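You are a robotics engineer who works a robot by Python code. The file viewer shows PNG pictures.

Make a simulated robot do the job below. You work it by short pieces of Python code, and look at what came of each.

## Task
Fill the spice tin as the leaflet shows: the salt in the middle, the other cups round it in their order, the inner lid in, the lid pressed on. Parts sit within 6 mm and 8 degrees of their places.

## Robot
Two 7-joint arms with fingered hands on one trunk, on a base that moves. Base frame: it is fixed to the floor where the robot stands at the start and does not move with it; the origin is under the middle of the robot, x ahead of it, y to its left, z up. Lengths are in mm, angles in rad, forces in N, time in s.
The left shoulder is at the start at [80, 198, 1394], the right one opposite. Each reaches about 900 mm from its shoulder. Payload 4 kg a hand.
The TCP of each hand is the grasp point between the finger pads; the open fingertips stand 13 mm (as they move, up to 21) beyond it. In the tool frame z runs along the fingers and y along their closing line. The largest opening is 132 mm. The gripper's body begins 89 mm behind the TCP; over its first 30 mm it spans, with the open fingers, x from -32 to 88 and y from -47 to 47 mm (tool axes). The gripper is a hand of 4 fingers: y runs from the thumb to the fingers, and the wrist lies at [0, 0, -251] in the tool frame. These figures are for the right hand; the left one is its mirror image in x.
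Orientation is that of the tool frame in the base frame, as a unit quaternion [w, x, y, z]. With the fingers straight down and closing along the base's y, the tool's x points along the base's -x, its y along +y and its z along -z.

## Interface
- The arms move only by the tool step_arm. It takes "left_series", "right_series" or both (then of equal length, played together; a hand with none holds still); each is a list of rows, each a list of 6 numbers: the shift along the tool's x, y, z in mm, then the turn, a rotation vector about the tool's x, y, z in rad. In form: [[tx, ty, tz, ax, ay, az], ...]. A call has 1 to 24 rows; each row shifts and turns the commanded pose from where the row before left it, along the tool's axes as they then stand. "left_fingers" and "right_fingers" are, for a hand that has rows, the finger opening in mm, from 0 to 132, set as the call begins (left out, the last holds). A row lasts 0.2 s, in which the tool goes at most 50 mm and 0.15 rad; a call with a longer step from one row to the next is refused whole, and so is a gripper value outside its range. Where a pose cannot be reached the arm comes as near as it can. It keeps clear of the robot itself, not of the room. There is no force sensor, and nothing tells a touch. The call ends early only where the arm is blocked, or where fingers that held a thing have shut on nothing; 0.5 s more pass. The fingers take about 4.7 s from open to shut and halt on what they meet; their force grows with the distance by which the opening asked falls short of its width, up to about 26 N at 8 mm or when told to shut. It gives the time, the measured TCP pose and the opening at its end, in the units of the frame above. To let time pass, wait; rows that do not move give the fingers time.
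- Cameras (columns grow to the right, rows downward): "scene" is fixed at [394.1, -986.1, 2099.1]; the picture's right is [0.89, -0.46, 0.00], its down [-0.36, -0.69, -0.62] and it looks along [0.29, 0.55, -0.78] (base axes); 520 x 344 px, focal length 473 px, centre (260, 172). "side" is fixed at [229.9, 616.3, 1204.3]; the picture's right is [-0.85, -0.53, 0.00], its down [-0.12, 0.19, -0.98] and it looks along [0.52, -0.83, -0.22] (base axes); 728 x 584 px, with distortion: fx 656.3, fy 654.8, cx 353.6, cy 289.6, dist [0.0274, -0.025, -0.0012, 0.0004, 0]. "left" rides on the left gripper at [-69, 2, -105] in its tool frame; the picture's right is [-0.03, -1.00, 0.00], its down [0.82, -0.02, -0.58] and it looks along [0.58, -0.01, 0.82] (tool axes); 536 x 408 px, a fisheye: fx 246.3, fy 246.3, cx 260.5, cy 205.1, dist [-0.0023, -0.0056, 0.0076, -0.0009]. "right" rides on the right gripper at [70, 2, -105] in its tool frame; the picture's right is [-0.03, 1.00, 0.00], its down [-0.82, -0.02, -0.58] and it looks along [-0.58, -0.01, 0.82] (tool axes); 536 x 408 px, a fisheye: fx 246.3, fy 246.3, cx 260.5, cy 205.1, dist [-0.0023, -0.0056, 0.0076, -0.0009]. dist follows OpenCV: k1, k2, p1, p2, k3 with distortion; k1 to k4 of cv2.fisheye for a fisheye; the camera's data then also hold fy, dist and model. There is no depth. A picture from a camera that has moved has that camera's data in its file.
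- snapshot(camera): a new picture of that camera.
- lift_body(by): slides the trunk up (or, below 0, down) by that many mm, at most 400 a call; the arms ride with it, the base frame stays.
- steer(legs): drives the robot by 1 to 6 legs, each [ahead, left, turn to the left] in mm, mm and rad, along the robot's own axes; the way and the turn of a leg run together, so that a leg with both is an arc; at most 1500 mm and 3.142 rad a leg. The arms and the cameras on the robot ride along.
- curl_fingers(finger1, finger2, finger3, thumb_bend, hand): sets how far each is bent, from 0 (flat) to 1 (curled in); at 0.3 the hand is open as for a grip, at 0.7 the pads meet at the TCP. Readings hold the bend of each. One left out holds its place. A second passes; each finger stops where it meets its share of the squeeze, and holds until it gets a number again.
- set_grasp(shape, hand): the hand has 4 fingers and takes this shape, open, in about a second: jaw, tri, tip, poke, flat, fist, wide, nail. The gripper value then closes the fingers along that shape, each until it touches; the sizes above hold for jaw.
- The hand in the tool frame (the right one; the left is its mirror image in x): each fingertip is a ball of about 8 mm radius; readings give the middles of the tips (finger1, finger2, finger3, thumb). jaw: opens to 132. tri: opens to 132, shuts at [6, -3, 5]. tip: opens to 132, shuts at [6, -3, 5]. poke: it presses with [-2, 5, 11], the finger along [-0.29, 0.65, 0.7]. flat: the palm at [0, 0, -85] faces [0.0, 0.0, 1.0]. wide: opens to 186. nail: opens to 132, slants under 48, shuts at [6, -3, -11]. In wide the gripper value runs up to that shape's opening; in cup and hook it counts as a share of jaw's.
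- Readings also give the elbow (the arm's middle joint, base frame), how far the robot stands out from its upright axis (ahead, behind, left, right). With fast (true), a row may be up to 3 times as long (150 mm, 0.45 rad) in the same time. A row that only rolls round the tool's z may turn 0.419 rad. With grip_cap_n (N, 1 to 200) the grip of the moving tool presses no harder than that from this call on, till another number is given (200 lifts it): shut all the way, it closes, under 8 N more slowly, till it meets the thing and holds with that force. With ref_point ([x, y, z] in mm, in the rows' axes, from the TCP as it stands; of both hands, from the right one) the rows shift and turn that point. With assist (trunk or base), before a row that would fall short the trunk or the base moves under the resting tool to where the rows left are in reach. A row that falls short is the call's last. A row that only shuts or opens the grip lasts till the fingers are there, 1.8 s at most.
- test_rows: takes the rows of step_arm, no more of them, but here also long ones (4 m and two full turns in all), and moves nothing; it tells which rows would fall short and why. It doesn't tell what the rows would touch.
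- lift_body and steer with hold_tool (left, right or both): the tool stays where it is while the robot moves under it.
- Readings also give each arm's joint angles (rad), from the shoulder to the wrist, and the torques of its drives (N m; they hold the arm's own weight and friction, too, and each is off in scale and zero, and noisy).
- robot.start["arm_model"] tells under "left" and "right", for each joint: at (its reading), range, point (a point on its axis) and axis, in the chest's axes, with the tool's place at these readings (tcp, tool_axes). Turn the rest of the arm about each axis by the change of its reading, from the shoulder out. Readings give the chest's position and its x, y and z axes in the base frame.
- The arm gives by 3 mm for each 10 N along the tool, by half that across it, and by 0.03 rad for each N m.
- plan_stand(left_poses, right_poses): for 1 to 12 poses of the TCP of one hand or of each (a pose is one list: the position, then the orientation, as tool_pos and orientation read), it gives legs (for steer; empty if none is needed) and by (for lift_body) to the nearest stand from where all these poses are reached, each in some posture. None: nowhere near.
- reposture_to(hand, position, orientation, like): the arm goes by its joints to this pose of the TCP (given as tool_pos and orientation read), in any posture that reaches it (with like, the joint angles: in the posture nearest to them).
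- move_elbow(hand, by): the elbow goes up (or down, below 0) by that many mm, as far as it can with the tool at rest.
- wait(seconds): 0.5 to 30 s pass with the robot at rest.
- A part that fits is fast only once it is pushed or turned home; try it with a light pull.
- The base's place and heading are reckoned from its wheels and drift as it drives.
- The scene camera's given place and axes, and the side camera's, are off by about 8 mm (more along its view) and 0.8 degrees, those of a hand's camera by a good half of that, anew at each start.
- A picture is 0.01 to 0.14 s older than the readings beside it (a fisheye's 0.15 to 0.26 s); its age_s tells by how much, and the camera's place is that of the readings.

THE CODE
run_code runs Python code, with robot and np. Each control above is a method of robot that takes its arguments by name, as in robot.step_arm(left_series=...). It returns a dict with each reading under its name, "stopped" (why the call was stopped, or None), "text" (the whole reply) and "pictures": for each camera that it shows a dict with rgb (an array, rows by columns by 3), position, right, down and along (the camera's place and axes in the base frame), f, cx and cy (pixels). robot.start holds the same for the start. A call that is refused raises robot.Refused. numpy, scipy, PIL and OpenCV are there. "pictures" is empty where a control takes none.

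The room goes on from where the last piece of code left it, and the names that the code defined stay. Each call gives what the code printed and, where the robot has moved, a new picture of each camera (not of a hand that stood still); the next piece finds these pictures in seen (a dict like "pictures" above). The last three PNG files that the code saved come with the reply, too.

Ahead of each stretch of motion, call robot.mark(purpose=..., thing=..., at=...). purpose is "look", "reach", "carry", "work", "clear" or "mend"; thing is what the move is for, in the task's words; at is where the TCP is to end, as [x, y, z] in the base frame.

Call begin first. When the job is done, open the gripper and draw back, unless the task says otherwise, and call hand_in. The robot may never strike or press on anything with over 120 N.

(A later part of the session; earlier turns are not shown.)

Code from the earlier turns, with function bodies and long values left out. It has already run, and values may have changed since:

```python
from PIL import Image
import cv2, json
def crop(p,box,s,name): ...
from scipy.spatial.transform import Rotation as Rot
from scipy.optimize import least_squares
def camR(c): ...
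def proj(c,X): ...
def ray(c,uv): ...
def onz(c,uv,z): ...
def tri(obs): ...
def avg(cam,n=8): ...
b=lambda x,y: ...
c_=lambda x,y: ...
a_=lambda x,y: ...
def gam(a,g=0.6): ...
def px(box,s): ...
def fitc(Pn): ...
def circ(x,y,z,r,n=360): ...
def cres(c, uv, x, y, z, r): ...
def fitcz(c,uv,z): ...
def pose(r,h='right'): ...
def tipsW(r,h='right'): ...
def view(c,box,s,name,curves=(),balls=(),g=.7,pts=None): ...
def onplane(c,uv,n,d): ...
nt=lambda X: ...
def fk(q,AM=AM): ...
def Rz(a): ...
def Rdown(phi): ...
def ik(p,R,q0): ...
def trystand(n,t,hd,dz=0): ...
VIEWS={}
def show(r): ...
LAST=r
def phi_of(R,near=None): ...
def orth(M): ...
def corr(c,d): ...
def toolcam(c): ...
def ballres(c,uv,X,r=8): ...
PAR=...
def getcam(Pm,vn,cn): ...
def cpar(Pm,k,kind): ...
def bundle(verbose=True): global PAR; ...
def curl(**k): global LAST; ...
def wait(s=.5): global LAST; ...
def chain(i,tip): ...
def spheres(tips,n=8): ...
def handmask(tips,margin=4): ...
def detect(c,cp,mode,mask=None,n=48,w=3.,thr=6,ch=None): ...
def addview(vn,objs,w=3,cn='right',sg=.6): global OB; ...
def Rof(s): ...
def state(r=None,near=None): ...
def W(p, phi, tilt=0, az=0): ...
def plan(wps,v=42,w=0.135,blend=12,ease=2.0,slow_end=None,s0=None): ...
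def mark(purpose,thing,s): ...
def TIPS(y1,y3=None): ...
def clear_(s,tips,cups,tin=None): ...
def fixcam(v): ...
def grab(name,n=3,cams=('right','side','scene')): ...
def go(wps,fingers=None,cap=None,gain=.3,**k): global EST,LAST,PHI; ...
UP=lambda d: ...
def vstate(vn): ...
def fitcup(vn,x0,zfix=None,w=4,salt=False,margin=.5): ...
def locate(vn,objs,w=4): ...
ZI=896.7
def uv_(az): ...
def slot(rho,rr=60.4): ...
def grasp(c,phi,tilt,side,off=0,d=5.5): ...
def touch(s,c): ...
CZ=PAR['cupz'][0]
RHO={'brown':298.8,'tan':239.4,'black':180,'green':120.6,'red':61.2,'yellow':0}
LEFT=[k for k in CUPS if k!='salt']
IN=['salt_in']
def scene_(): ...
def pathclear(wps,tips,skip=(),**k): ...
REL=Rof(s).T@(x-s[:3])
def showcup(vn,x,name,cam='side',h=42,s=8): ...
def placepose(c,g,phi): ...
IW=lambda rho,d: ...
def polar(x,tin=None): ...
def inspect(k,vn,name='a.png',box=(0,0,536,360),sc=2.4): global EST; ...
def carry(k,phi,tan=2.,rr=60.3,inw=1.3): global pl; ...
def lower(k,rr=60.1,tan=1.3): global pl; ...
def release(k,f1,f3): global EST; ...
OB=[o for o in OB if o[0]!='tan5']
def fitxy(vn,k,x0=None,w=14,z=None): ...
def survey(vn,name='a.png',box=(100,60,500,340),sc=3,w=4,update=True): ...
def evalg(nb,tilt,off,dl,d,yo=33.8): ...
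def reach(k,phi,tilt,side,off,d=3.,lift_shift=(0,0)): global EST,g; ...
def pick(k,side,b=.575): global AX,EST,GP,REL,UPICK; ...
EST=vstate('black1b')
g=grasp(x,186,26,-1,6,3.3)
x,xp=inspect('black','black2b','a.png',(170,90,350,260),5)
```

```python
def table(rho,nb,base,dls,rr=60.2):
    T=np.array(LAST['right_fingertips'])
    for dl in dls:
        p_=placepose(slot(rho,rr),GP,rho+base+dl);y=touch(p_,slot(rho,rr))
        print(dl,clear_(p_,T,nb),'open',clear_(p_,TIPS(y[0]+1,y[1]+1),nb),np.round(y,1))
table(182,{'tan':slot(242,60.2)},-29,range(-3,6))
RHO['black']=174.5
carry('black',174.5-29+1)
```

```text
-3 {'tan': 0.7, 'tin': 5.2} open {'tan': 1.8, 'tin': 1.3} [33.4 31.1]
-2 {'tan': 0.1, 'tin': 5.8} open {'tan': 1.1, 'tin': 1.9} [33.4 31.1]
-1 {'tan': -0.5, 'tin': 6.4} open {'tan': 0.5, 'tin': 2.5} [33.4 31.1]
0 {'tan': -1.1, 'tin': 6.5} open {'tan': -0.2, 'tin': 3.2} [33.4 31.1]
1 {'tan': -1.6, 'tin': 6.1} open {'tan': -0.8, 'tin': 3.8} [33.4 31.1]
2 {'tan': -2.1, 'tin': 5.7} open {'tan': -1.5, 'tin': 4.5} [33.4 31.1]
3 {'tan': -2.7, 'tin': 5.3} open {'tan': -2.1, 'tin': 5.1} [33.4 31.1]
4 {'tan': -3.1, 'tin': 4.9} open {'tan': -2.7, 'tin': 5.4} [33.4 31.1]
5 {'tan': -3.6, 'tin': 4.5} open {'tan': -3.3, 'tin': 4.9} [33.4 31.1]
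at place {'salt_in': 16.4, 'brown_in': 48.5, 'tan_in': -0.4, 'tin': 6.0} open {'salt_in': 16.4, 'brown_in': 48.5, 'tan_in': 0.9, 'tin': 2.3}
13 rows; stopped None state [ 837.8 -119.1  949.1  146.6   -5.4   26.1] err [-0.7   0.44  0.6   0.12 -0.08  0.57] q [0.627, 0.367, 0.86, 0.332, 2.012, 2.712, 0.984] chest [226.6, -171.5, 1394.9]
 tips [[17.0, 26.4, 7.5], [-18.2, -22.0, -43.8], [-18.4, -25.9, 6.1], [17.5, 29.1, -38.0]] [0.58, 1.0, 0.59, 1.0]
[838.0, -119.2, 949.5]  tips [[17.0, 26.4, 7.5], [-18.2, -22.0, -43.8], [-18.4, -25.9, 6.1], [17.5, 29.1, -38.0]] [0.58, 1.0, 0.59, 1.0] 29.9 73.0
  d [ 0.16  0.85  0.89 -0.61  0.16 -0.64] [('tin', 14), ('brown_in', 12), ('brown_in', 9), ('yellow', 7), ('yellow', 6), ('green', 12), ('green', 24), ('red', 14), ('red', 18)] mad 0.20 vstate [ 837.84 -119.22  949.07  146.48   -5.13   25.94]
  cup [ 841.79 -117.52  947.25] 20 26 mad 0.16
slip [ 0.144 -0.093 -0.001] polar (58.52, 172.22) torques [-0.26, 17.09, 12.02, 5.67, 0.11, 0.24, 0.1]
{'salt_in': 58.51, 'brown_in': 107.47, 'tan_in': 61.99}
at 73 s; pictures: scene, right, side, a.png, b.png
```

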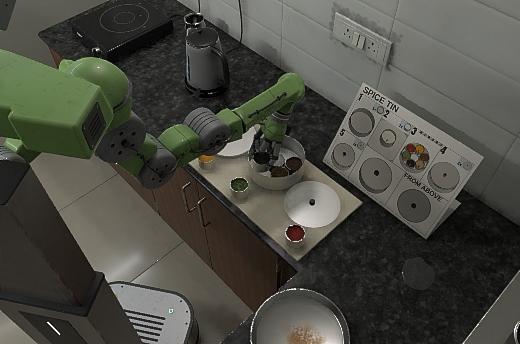

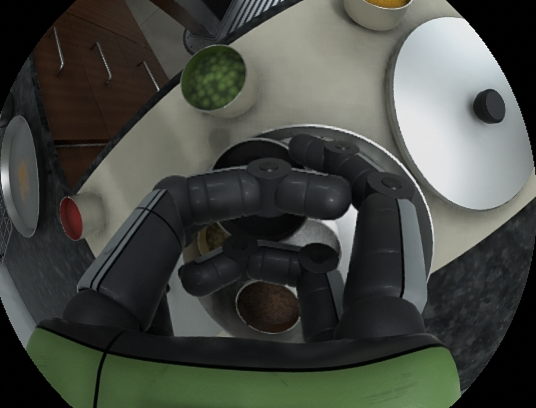

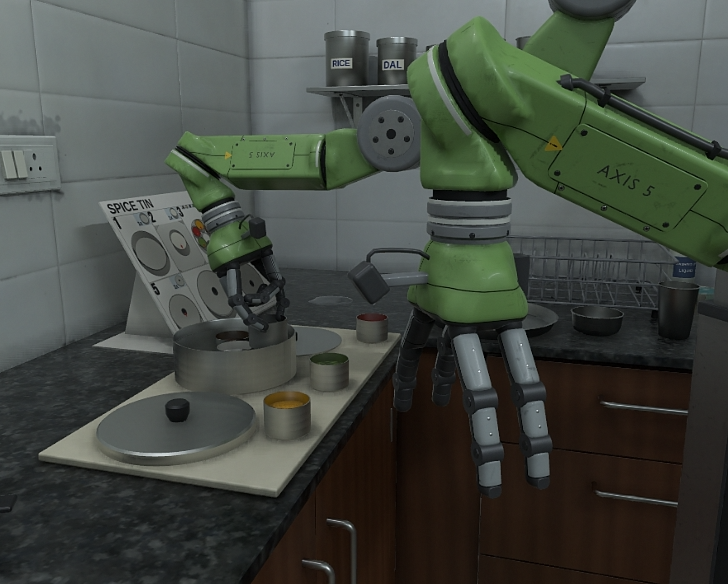

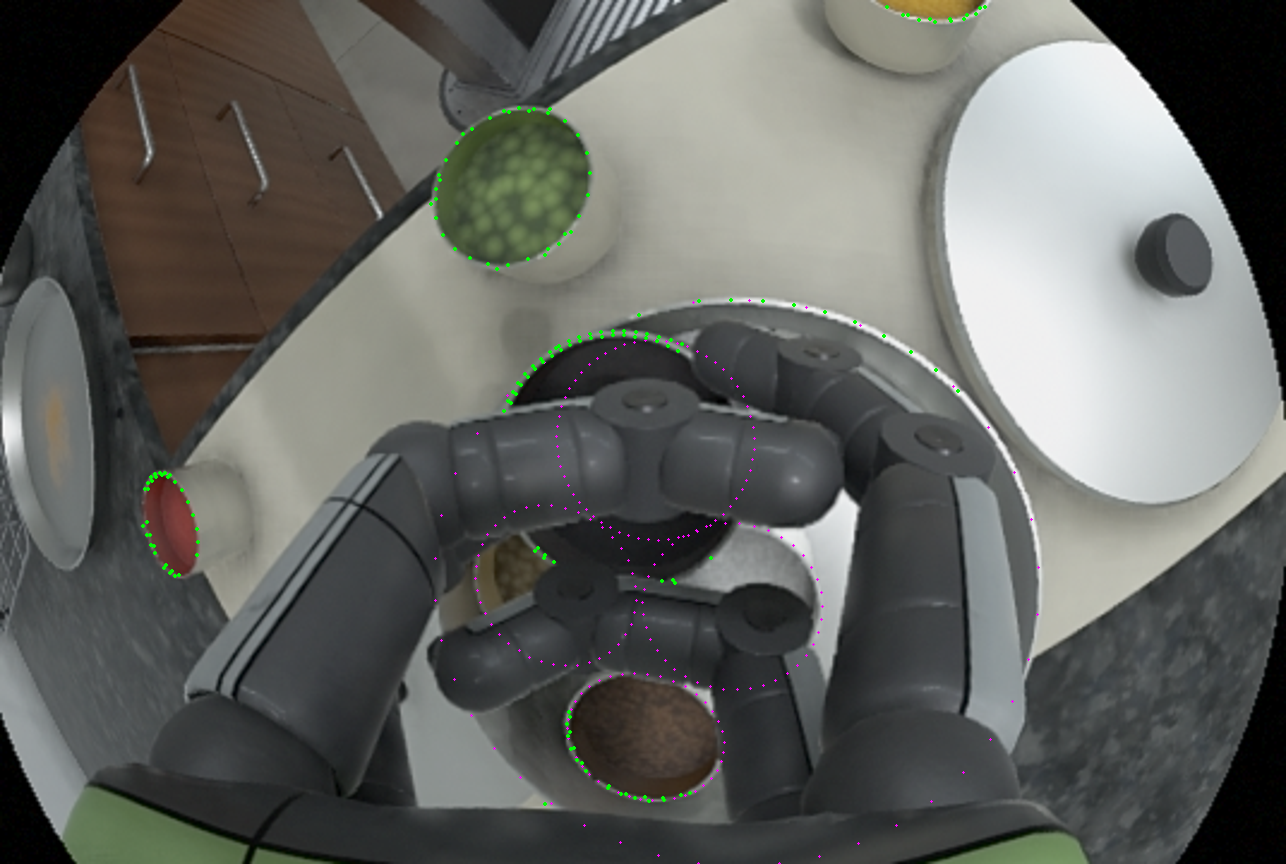

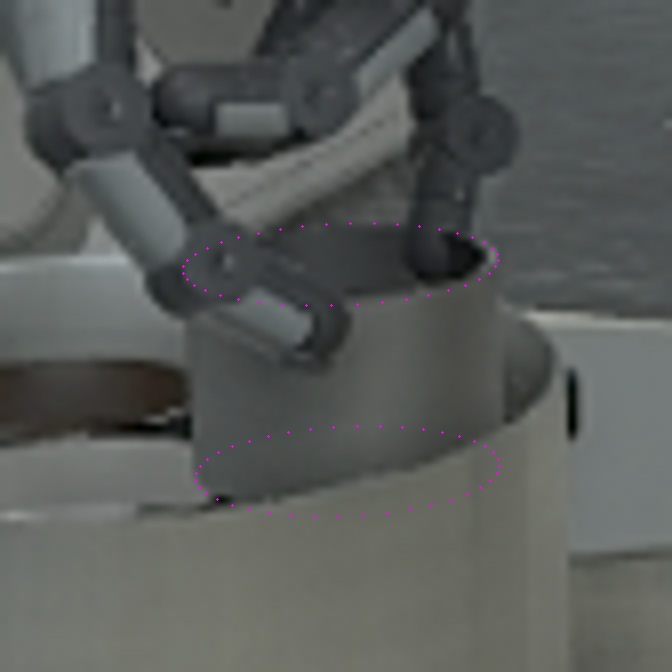

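```python
def PP(rho,base,rr=60.2): return placepose(slot(rho,rr),GP,rho+base)
pl=PP(181.3,-29)
go([PP(173,-28)+UP(45),PP(173.3,-28.5)+UP(1.6),PP(177.5,-29)+UP(1.2),PP(181.6,-29)+UP(1.0),pl+UP(-.3)],v=9,blend=.8,slow_end=1.0,ease=4)
wait(.5)
def check(k,vn,name='a.png',w=5,guess={}):
    global EST
    grab(vn);locate(vn,LEFT+['tin']);EST=s=vstate(vn);xp=s[:3]+Rof(s)@REL
    for n,x in guess.items(): PAR[n]=np.array(x[:2])
    survey(vn,name,w=w)
    x,u2=fitcup(vn,xp,zfix=xp[2]);print('slip',x-xp,'polar',polar(x),'torques',LAST['right_joint torques'])
    y=touch(s,x);nb={n:(*PAR[n],ZI) for n in IN if n!=k+'_in'}
    print({n:round(float(np.hypot(*(x[:2]-PAR[n]))),2) for n in nb},clear_(s,LAST['right_fingertips'],nb),'open',clear_(s,TIPS(y[0]+1,y[1]+1),nb),np.round(y,1))
    return x
x=check('black','black4',guess={'tan_in':slot(241.5)})
```

```text
13 rows; stopped None state [ 840.7 -130.2  897.8  152.3   -8.1   24.7] err [ 2.09 -0.98 -0.4   0.03 -0.22 -0.2 ] q [0.621, 0.414, 0.675, 0.379, 2.15, 2.478, 1.068] chest [227.5, -172.4, 1394.6]
 tips [[17.0, 26.4, 7.5], [-18.2, -22.0, -43.8], [-18.4, -25.9, 6.1], [17.5, 29.1, -38.0]] [0.58, 1.0, 0.59, 1.0]
[840.8, -130.2, 897.8]  tips [[17.0, 26.4, 7.5], [-18.2, -22.0, -43.8], [-18.4, -25.9, 6.1], [17.5, 29.1, -38.0]] [0.58, 1.0, 0.59, 1.0] 29.9 76.4
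  d [ 0.21 -0.25 -0.27 -0.69  0.74  0.36] [('green', 6), ('green', 22), ('red', 19), ('red', 19), ('tin', 22)] mad 0.19 vstate [ 839.63 -130.11  898.59  152.28   -7.99   24.7 ]
  tin [ 899.59 -109.22] [-0.12 -0.08] 47
  salt_in [ 897.53 -109.84] [-2.17 -0.65] 13
  brown_in [ 943.47 -151.42] [-0.51 -0.64] 30
  tan_in [ 885.8  -168.42] [-0.83 -0.3 ] 25
{'salt_in': (0.12, 359.61), 'brown_in': (60.88, 300.12), 'tan_in': (60.78, 240.89)}
  cup [ 843.44 -127.77  896.8 ] 25 30 mad 0.24
slip [0.19  0.172 0.001] polar (59.13, 182.28) torques [-0.23, 16.46, 11.87, 5.52, 0.01, 0.21, 0.1]
{'salt_in': 59.26, 'brown_in': 102.79, 'tan_in': 58.71} {'salt_in': 16.5, 'brown_in': 44.4, 'tan_in': -2.5, 'tin': 7.1} open {'salt_in': 16.5, 'brown_in': 44.4, 'tan_in': -1.7, 'tin': 3.3} [33.5 31. ]
at 76 s; pictures: scene, right, side, a.png
```

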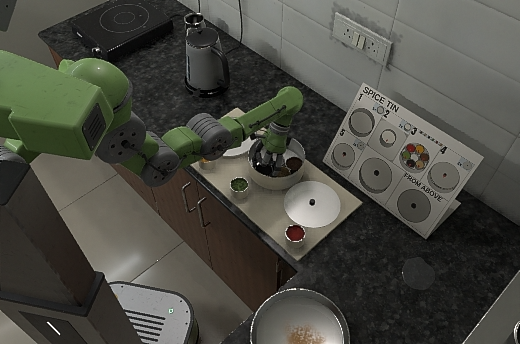

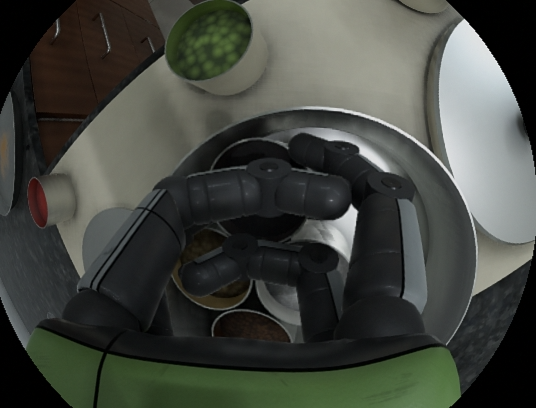

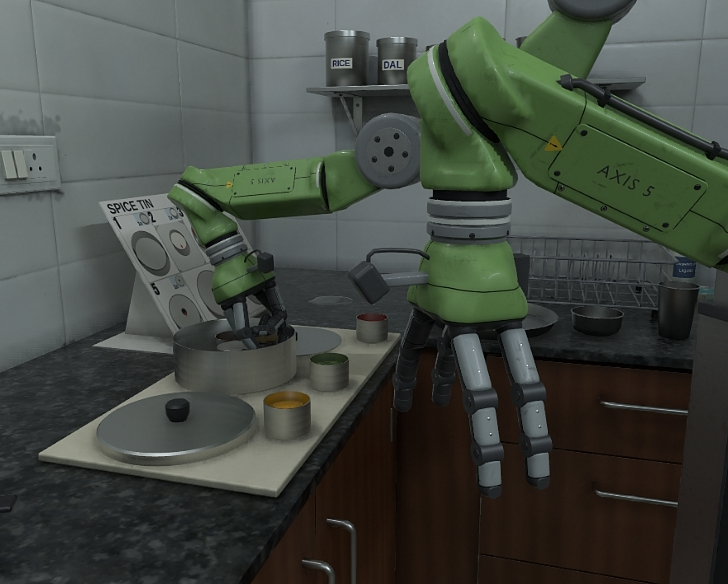

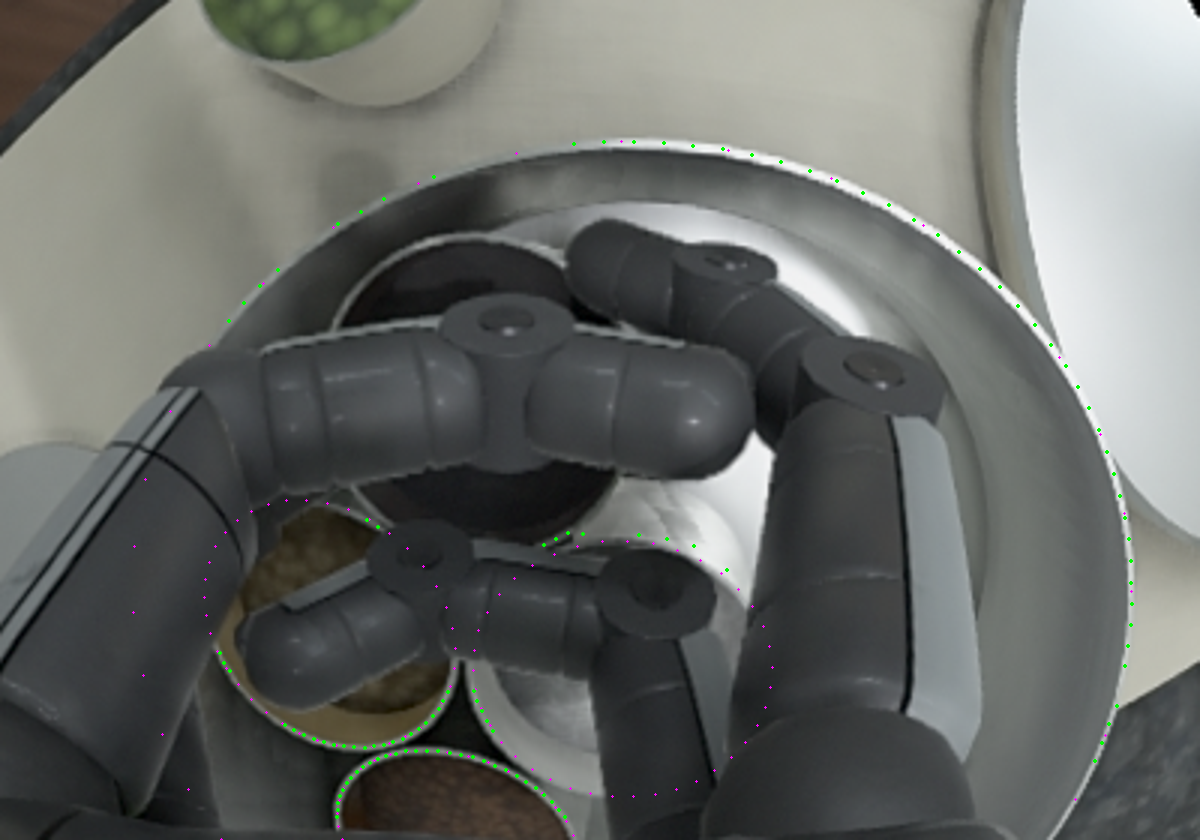

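```python
def release(k,x,a,b):
    mark('clear',k+' spice cup',pl+UP(56))
    PAR[k+'_in']=x[:2].copy();IN.append(k+'_in')
    curl(finger1=a[0],finger3=a[1])
    check(k,k+'5','a.png',w=4)
    curl(finger1=b[0],finger3=b[1])
    check(k,k+'6','b.png',w=4)
release('black',x,(.575,.585),(.54,.56))
```

```text
None [840.8, -130.3, 897.9]  tips [[18.6, 28.6, 6.8], [-18.2, -22.0, -43.8], [-17.1, -28.1, 5.7], [17.5, 29.1, -38.0]] [0.57, 1.0, 0.58, 1.0] 30.0 77.7
  d [ 0.08 -0.31 -0.24 -0.24  0.76  0.55] [('green', 6), ('green', 22), ('red', 20), ('red', 19), ('tin', 23)] mad 0.16 vstate [ 839.6  -130.29  898.69  152.29   -8.     24.67]
  tin [ 899.5  -109.27] [-0.08 -0.05] 48
  salt_in [ 897.71 -109.73] [-1.99 -0.54] 9
  brown_in [ 943.32 -151.34] [-0.15  0.08] 30
  tan_in [ 885.79 -168.46] [-0.02 -0.04] 25
  black_in [ 844.59 -127.33] [1.15 0.44] 22
{'salt_in': (0.22, 6.21), 'brown_in': (60.74, 300.17), 'tan_in': (60.75, 240.95), 'black_in': (57.81, 182.2)}
  cup [ 844.46 -127.24  896.9 ] 24 30 mad 0.23
slip [ 1.235  0.886 -0.001] polar (57.9, 182.08) torques [-0.36, 17.01, 11.38, 5.4, 0.12, 0.2, 0.11]
{'salt_in': 58.12, 'brown_in': 101.76, 'tan_in': 58.37} {'salt_in': 16.6, 'brown_in': 44.3, 'tan_in': -2.3, 'tin': 5.6} open {'salt_in': 16.6, 'brown_in': 44.3, 'tan_in': -1.7, 'tin': 3.6} [33.7 30.4]
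None [840.9, -130.2, 897.9]  tips [[18.6, 33.4, 7.3], [-18.2, -22.0, -43.8], [-18.1, -29.9, 6.1], [17.5, 29.1, -38.0]] [0.54, 1.0, 0.56, 1.0] 30.7 78.6
  d [ 0.22 -0.49 -0.15 -0.23  0.9   0.73] [('green', 6), ('green', 22), ('red', 19), ('red', 20), ('tin', 22)] mad 0.17 vstate [ 839.57 -130.11  898.54  152.31   -8.01   24.68]
  tin [ 899.46 -109.29] [-0.05 -0.02] 46
  salt_in [ 898.44 -109.35] [-1.27 -0.16] 8
  brown_in [ 943.29 -151.35] [-0.03 -0.01] 30
  tan_in [ 885.71 -168.42] [-0.07  0.04] 26
  black_in [ 844.72 -127.52] [ 0.13 -0.19] 26
{'salt_in': (0.27, 5.76), 'brown_in': (60.75, 300.19), 'tan_in': (60.7, 240.91), 'black_in': (57.7, 182.42)}
  cup [ 844.58 -127.52  896.75] 28 33 mad 0.24
slip [1.391 0.424 0.   ] polar (57.82, 182.38) torques [-0.19, 16.4, 11.81, 5.37, 0.05, 0.23, 0.1]
{'salt_in': 58.09, 'brown_in': 101.54, 'tan_in': 58.0} {'salt_in': 16.5, 'brown_in': 44.3, 'tan_in': -2.1, 'tin': 4.6} open {'salt_in': 16.5, 'brown_in': 44.3, 'tan_in': -1.8, 'tin': 3.4} [33.1 30.9]
at 79 s; pictures: scene, side, a.png, b.png
```

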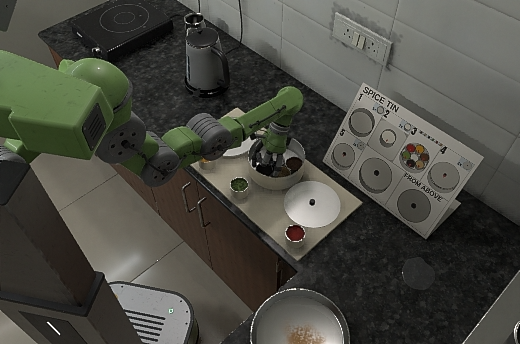

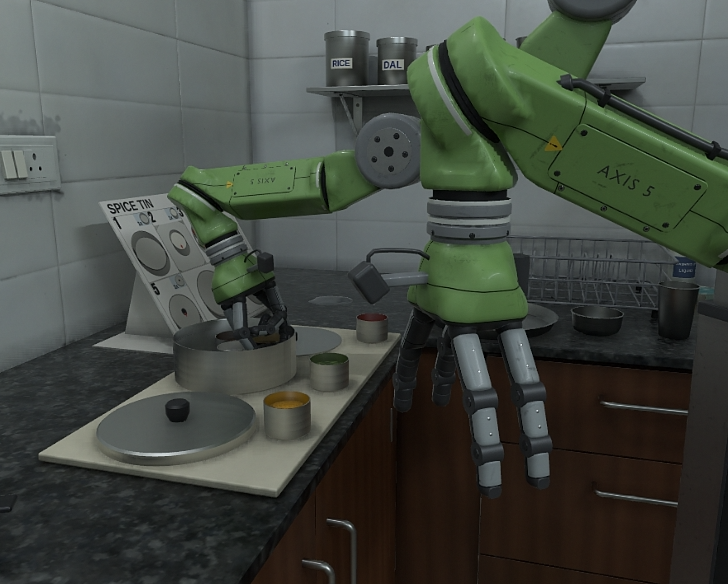

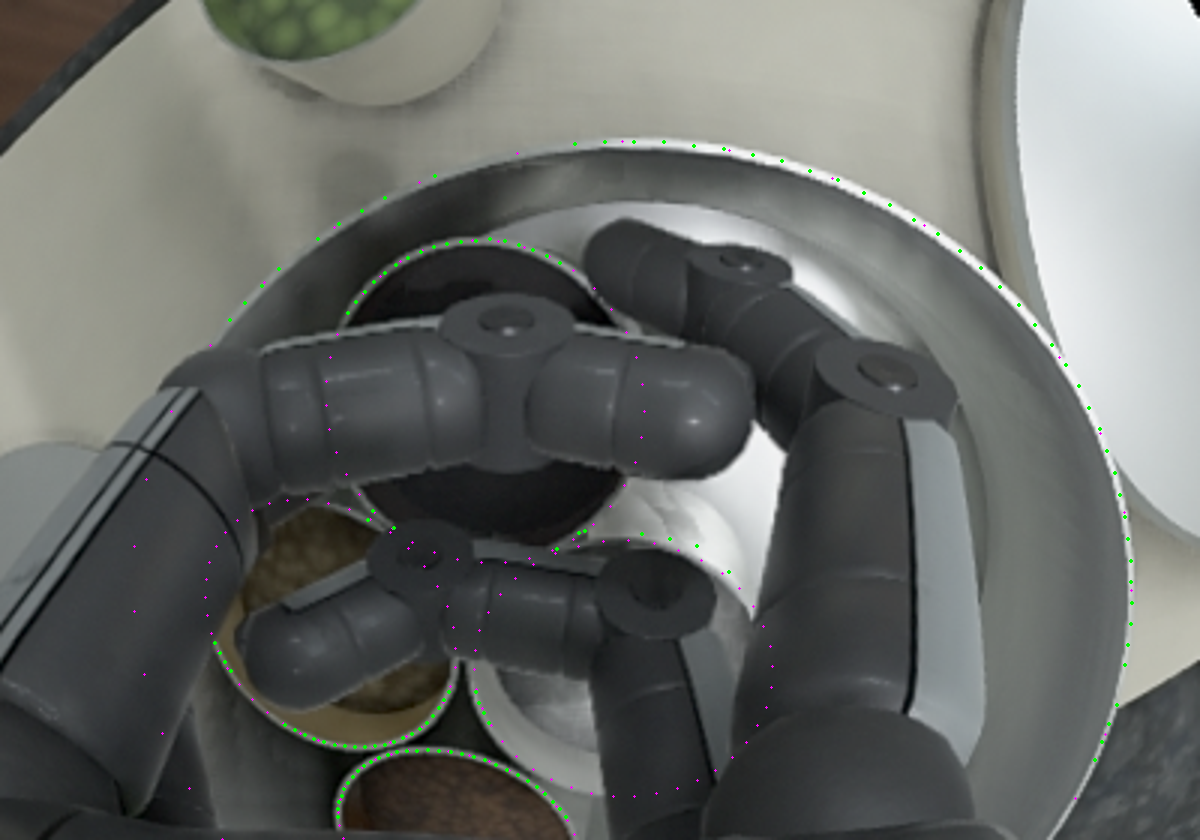

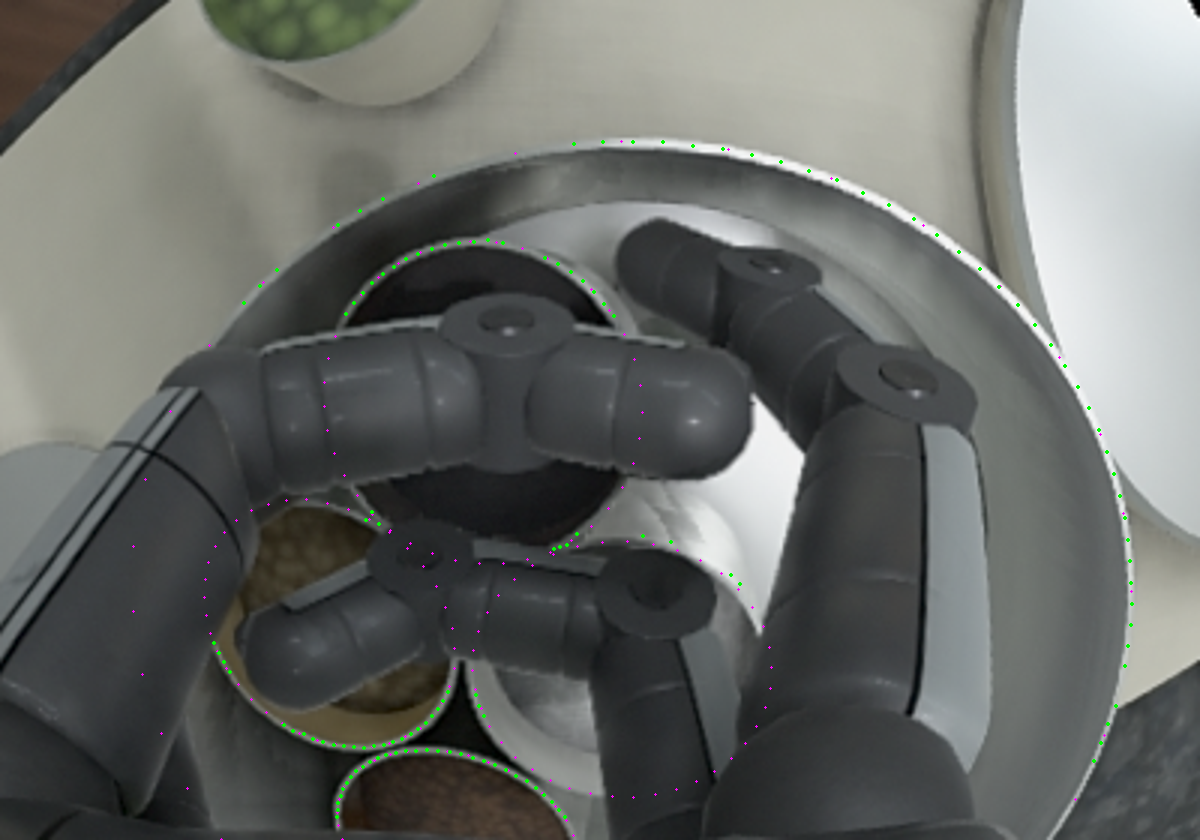

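```python
for ph in(100,110,120,130): print(ph,clear_(grasp([*PAR['green'],CZ],ph,24,-1,5,3.3),TIPS(39),{}))
reach('green',112,24,-1,5,3.3,lift_shift=.4*uv_(200)[:2])
```

```text
100 {'tin': 1.8}
110 {'tin': 7.5}
120 {'tin': 8.1}
130 {'tin': 7.8}
{'green': 6.4, 'salt_in': 20.1, 'tan_in': -0.6, 'black_in': -0.8, 'tin': 4.5}
13 rows; stopped None state [ 746.1 -140.4  913.2  112.2    9.4   22. ] err [ 0.92  0.93 -0.01  0.23  0.02 -0.09] q [0.752, -0.255, 1.084, 0.846, 2.187, 2.744, 1.487] chest [225.7, -171.5, 1397.4]
 tips [[17.8, 34.3, 5.4], [-18.2, -22.0, -43.8], [-17.7, -30.9, 5.0], [17.5, 29.1, -38.0]] [0.54, 1.0, 0.56, 1.0]
None [746.0, -140.5, 913.4]  tips [[16.6, 38.6, 5.7], [-18.2, -22.0, -43.8], [-17.9, -38.9, 4.9], [17.5, 29.1, -38.0]] [0.51, 1.0, 0.51, 1.0] 29.8 82.4
  d [-0.1   0.36  0.73  0.37  0.1   0.02] [('green', 8), ('green', 8)] mad 0.11 vstate [ 745.36 -140.67  913.52  112.24    9.26   21.96]
  cup [ 748.   -142.45  893.95] 32 43 mad 0.19
5 rows; stopped None state [ 745.5 -141.8  895.4  111.7    9.6   21.9] err [ 0.24 -0.51  0.18 -0.29  0.22 -0.18] q [0.757, -0.223, 1.004, 0.855, 2.276, 2.635, 1.574] chest [225.7, -171.9, 1399.9]
 tips [[16.6, 38.6, 5.7], [-18.2, -22.0, -43.8], [-17.9, -38.9, 4.9], [17.5, 29.1, -38.0]] [0.51, 1.0, 0.51, 1.0]
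[745.3, -141.9, 895.5]  tips [[16.6, 38.6, 5.7], [-18.2, -22.0, -43.8], [-17.9, -38.9, 4.9], [17.5, 29.1, -38.0]] [0.51, 1.0, 0.51, 1.0] 29.8 84.1
  d [ 0.32  0.74  0.33  0.54 -0.33 -0.01] [('green', 7), ('green', 8)] mad 0.19 vstate [ 745.7  -142.01  895.65  111.76    9.44   21.89]
  cup [ 747.91 -142.5   893.95] 27 36 mad 0.19
off 4.25 along 0.39 depth 2.87 touch [33.010382614367636, 32.05874065418667]
at 84 s; pictures: scene, right, side, a.png, b.png
```

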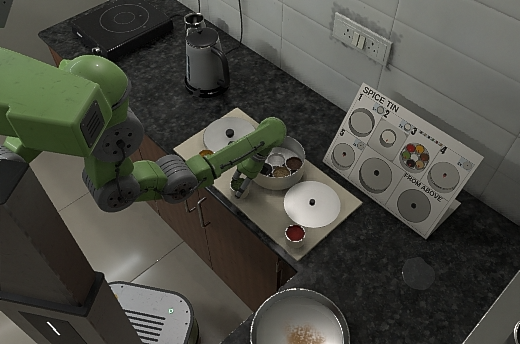

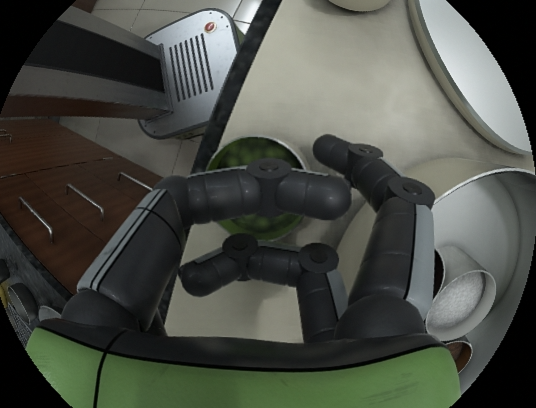

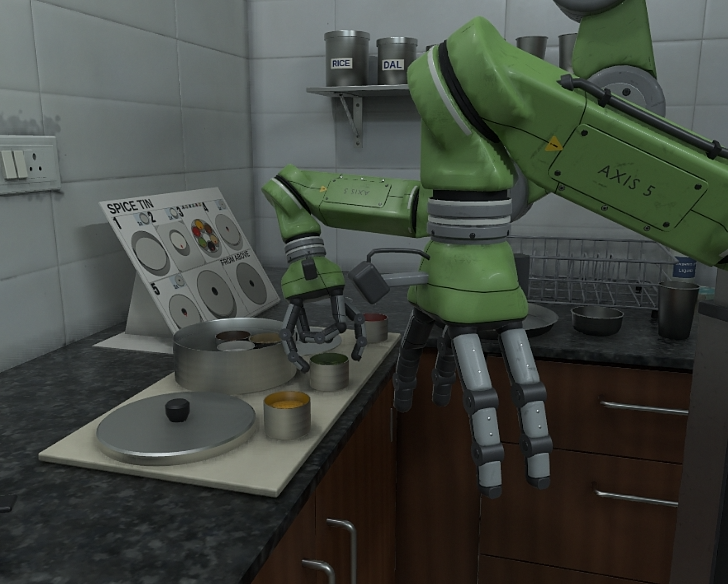

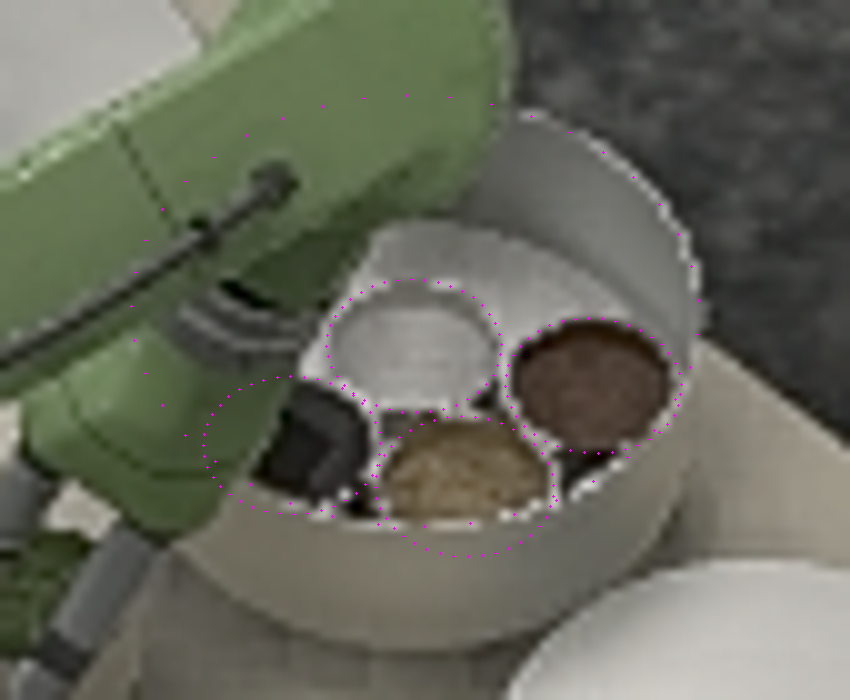

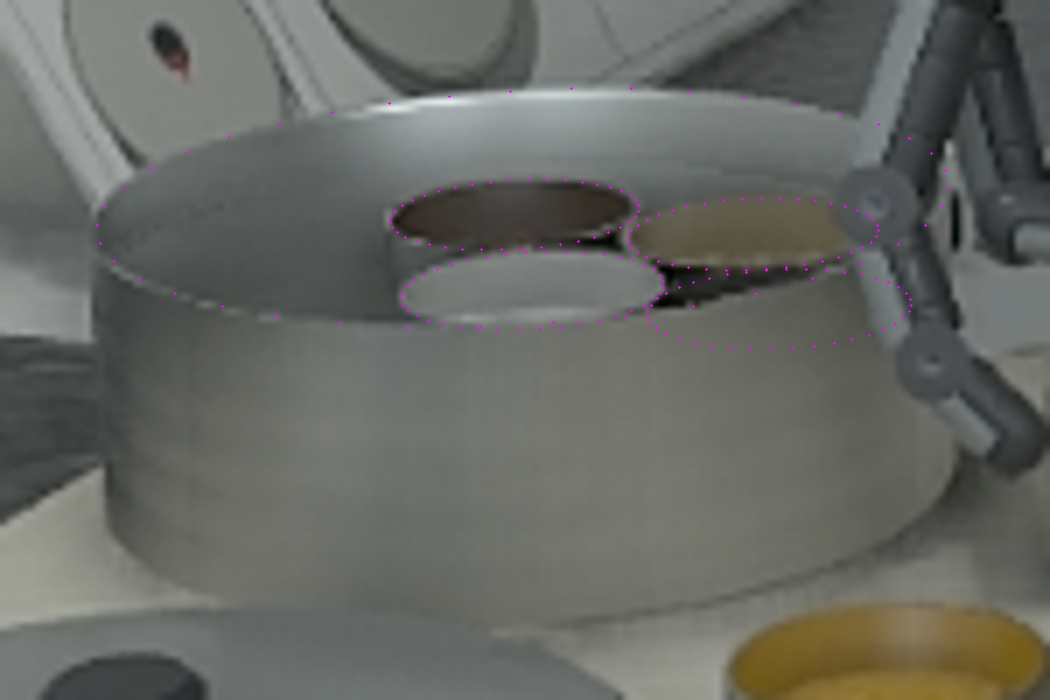

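```python
def locate(vn,objs,w=4):
    PAR['d_'+vn]=np.zeros(6)
    for ww in (w,2.2):
        pts=addview(vn,objs,ww);ob=[o for o in OB if o[0]==vn and o[1]=='right' and o[2] in objs]
        def f(d):
            Pm=dict(PAR);Pm['d_'+vn]=d;c=getcam(Pm,vn,'right')
            return np.concatenate([cres(c,o[4],*cpar(PAR,o[2],o[3]))/o[5] for o in ob]+[d/[.5,.5,.5,1.5,1.5,1.5]])
        s=least_squares(f,PAR['d_'+vn],loss='soft_l1');PAR['d_'+vn]=s.x
    print('  d',s.x.round(2),[(o[2],len(o[4])) for o in ob],'mad %.2f'%np.median(abs(s.fun)*.6),'vstate',vstate(vn).round(2))
    return pts
def pick(k,side,b=.61):
    global EST,REL,UPICK,GP,AX
    curl(finger1=b,finger3=b)
    vn=k+'2';grab(vn);locate(vn,LEFT+['tin'])
    x,UPICK=fitcup(vn,[*PAR[k],CZ],zfix=CZ);EST=vstate(vn);REL=Rof(EST).T@(x-EST[:3]);GP=EST.copy()
    phi=EST[3];az=phi+29+(0 if side>0 else 180);T=np.array(LAST['right_fingertips']);pc=EST[:3]+Rof(EST)@((T[0]+T[2])/2)
    print('REL',REL,'off %.2f along %.2f depth %.2f'%((x-pc)@uv_(az),(x-pc)@uv_(phi-61),(x-pc)[2]))
    assert 23<T[0,1]<33 and 23<-T[2,1]<33 and (x-pc)[2]>2
    LEFT.remove(k)
pick('green',-1)
RHO['green']=122
table(122,{'black':(*PAR['black_in'],ZI)},-29,range(-2,5),60.4)
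carry('green',122-29+1,rr=60.4)
```

```text
None [745.3, -141.8, 895.9]  tips [[18.4, 26.5, 6.0], [-18.2, -22.0, -43.8], [-18.2, -29.3, 7.0], [17.5, 29.1, -38.0]] [0.59, 1.0, 0.57, 1.0] 29.3 85.2
  d [ 0.42  0.2   0.92 -0.16  0.07 -1.89] [('green', 4), ('green', 6), ('tin', 9)] mad 0.24 vstate [ 745.37 -141.56  895.36  111.64    9.42   21.91]
  cup [ 747.95 -142.61  893.95] 18 30 mad 0.12
REL [-2.695  1.567  0.167] off 6.11 along 1.24 depth 4.22
-2 {'black': 0.7, 'tin': 4.5} open {'black': 1.5, 'tin': 2.1} [32.5 32.4]
-1 {'black': 0.0, 'tin': 5.2} open {'black': 0.8, 'tin': 2.7} [32.5 32.4]
0 {'black': -0.6, 'tin': 5.8} open {'black': 0.2, 'tin': 3.3} [32.5 32.4]
1 {'black': -1.2, 'tin': 6.4} open {'black': -0.5, 'tin': 4.0} [32.5 32.4]
2 {'black': -1.8, 'tin': 7.0} open {'black': -1.2, 'tin': 4.6} [32.5 32.4]
3 {'black': -2.4, 'tin': 6.6} open {'black': -1.8, 'tin': 5.3} [32.5 32.4]
4 {'black': -2.9, 'tin': 6.2} open {'black': -2.4, 'tin': 6.0} [32.5 32.4]
at place {'salt_in': 17.2, 'brown_in': 49.8, 'tan_in': 46.0, 'black_in': -1.2, 'tin': 6.4} open {'salt_in': 17.2, 'brown_in': 49.8, 'tan_in': 46.0, 'black_in': -0.2, 'tin': 3.3}
11 rows; stopped None state [855.1 -65.8 946.9  94.3  15.5  18. ] err [-0.38  1.35 -1.21  0.31 -0.1   0.01] q [0.684, 0.332, 0.531, 0.888, 2.405, 2.635, 2.0] chest [227.5, -172.1, 1400.0]
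 tips [[17.7, 25.8, 5.8], [-18.2, -22.0, -43.8], [-18.8, -29.8, 7.2], [17.5, 29.1, -38.0]] [0.6, 1.0, 0.56, 1.0]
[854.9, -65.9, 947.1]  tips [[17.7, 25.8, 5.8], [-18.2, -22.0, -43.8], [-18.8, -29.8, 7.2], [17.5, 29.1, -38.0]] [0.6, 1.0, 0.56, 1.0] 29.3 88.3
  d [ 0.18  0.81  0.55  0.15  0.27 -3.3 ] [('tin', 14), ('tan_in', 4), ('yellow', 24), ('yellow', 24)] mad 0.11 vstate [854.34 -66.63 947.08  94.13  15.64  18.02]
  cup [854.45 -69.44 945.67] 16 32 mad 0.21
slip [-2.038 -1.038 -0.002] polar (60.12, 122.48) torques [-0.18, 16.43, 11.54, 5.78, 0.54, 0.44, 0.13]
{'salt_in': 60.24, 'brown_in': 120.84, 'tan_in': 103.8, 'black_in': 58.9}
at 88 s; pictures: scene, right, side, a.png, b.png
```

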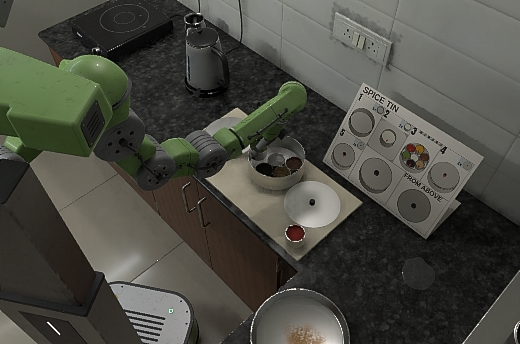

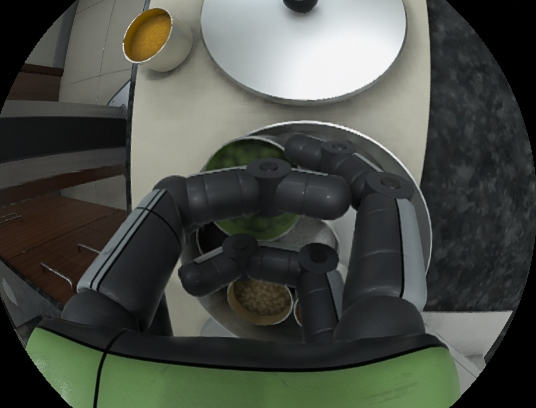

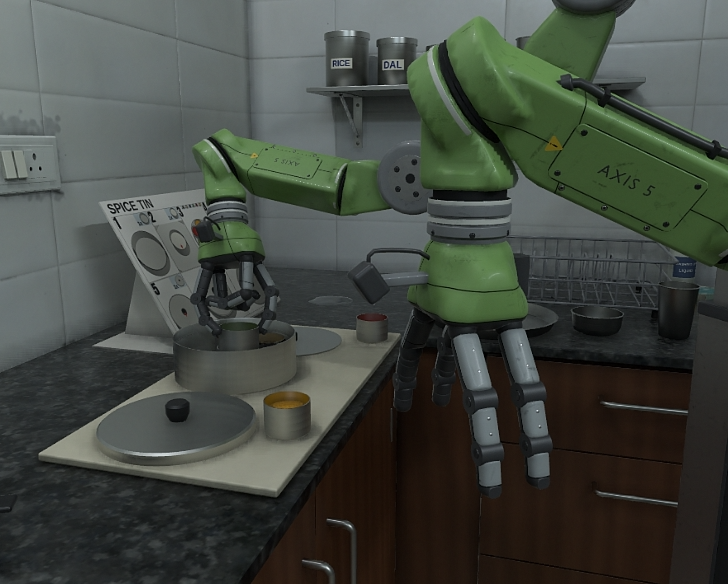

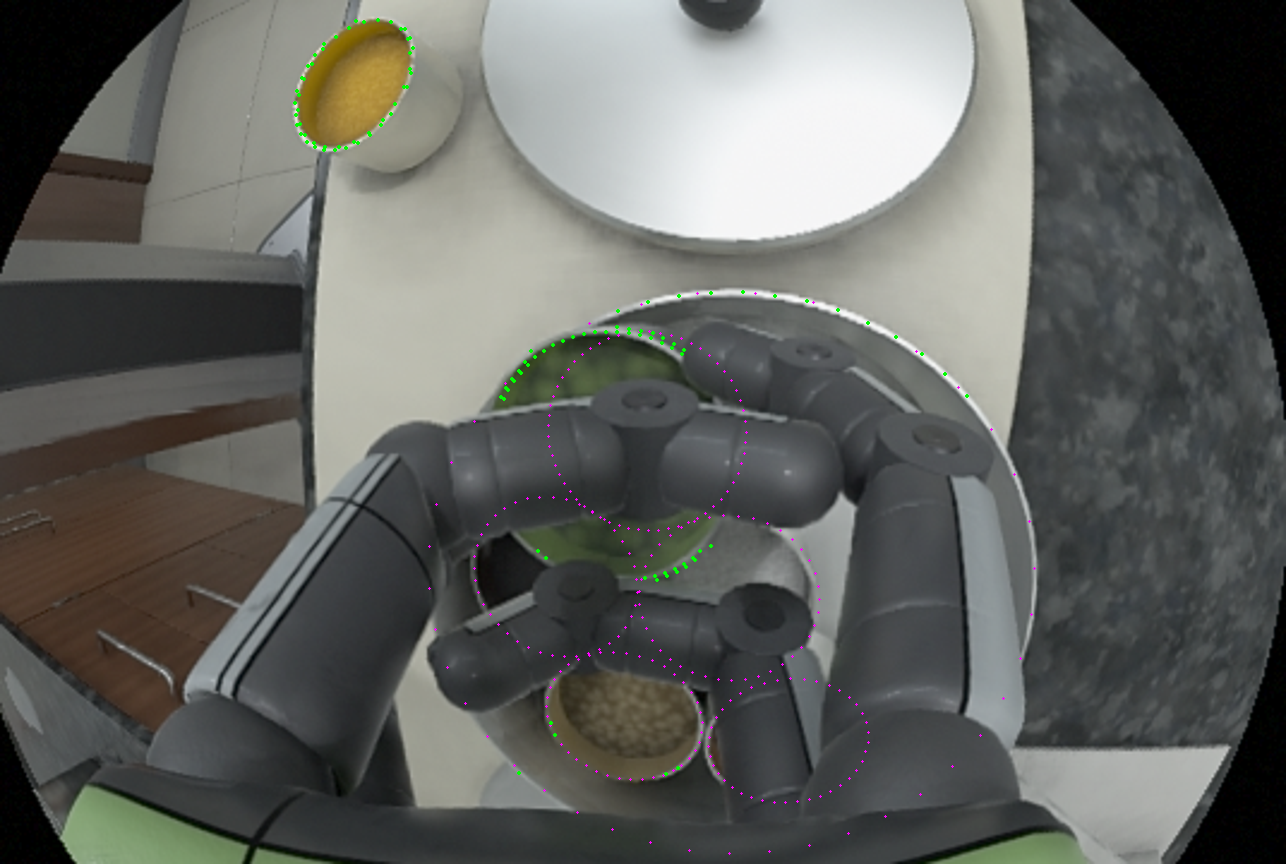

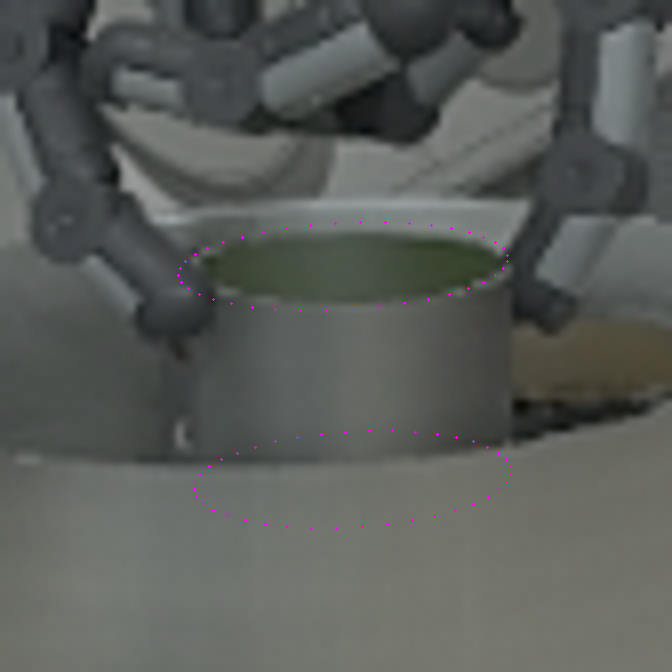

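```python
def tiltcam(c,x,tl):
    # camera as seen from the frame in which the tilted cup is level
    Rm=Rot.from_rotvec(np.radians([tl[0],tl[1],0])).as_matrix();c2=dict(c)
    c2['position']=x+Rm.T@(c['position']-x);c2['right'],c2['down'],c2['along']=camR(c)@Rm;return c2
def fit5(vn,x0,name='a.png',cams=('right','side'),thr=8):
    r=PAR['cupr'][0];h=PAR['half'][0];p=np.r_[x0,0,0];v=VIEWS[vn]
    cs={cn:getcam(PAR,vn,cn) for cn in cams};ms={'right':handmask(v['r']['right_fingertips'],.5)}
    s_=vstate(vn);sp=spheres(v['r']['right_fingertips']);X=s_[:3]+sp[:,:3]@Rof(s_).T
    for cn in cams[1:]:
        m=np.zeros(v[cn]['rgb'].shape[:2],np.uint8)
        for q,rr in zip(X,sp[:,3]): cv2.circle(m,tuple(int(a) for a in proj(cs[cn],q)[0].round()),int(round((rr+1)*cs[cn]['f']/np.linalg.norm(q-cs[cn]['position']))),1,-1)
        ms[cn]=m>0
    for w in(2.5,1.5):
        U={cn:detect(tiltcam(c,p[:3],p[3:]),(*p[:3],r-h),'up',ms[cn],n=72,w=w,thr=thr) for cn,c in cs.items()}
        f=lambda p:np.concatenate([cres(tiltcam(cs[cn],p[:3],p[3:5]),u+(p[5:7] if cn=='side' else 0),*p[:3],r-h) for cn,u in U.items() if len(u)]+[p[5:7]*1.])
        s=least_squares(f,np.r_[p[:5],0,0],loss='soft_l1',f_scale=.3);p=s.x[:5]
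    sd=np.sqrt(np.diag(np.linalg.inv(s.jac.T@s.jac)))*.3
    bot=p[:3]+Rot.from_rotvec(np.radians([p[3],p[4],0])).apply([0,0,-40])
    print('  pose',s.x.round(2),'+-',sd.round(2),{k:len(u) for k,u in U.items()},'mad %.2f'%np.median(abs(s.fun)),'rim',polar(p),'bottom',polar(bot))
    ims=[]
    for cn in cams:
        c=tiltcam(cs[cn],p[:3],p[3:]);u0=proj(c,p[:3])[0].astype(int);hh=72 if cn=='right' else 36
        view(c,(u0[0]-hh,u0[1]-hh,u0[0]+hh,u0[1]+hh),288/hh,name,curves=[circ(*p[:3],r,n=40),circ(*(p[:3]-[0,0,40.5]),28.5,n=40)],pts=U[cn]);ims.append(np.array(Image.open(name)))
    Image.fromarray(np.hstack(ims)).save(name)
    return p
s=vstate('green2');fit5('green2',s[:3]+Rof(s)@REL,'b.png')
p5=fit5('green3',[854.45,-69.44,945.67])
```

```text
pose [ 747.98 -142.55  894.36    0.28    0.14    0.05    0.03] +- [0.06 0.07 0.17 0.28 0.29 0.2  0.12] {'right': 29, 'side': 42} mad 0.09 rim (155.08, 176.39) bottom (155.14, 176.31)
  pose [854.79 -69.28 945.6    3.19   0.37   0.02  -0.01] +- [0.07 0.05 0.16 0.22 0.27 0.18 0.11] {'right': 34, 'side': 56} mad 0.13 rim (59.97, 122.14) bottom (61.66, 120.76)
at 88 s; pictures: b.png, a.png
```

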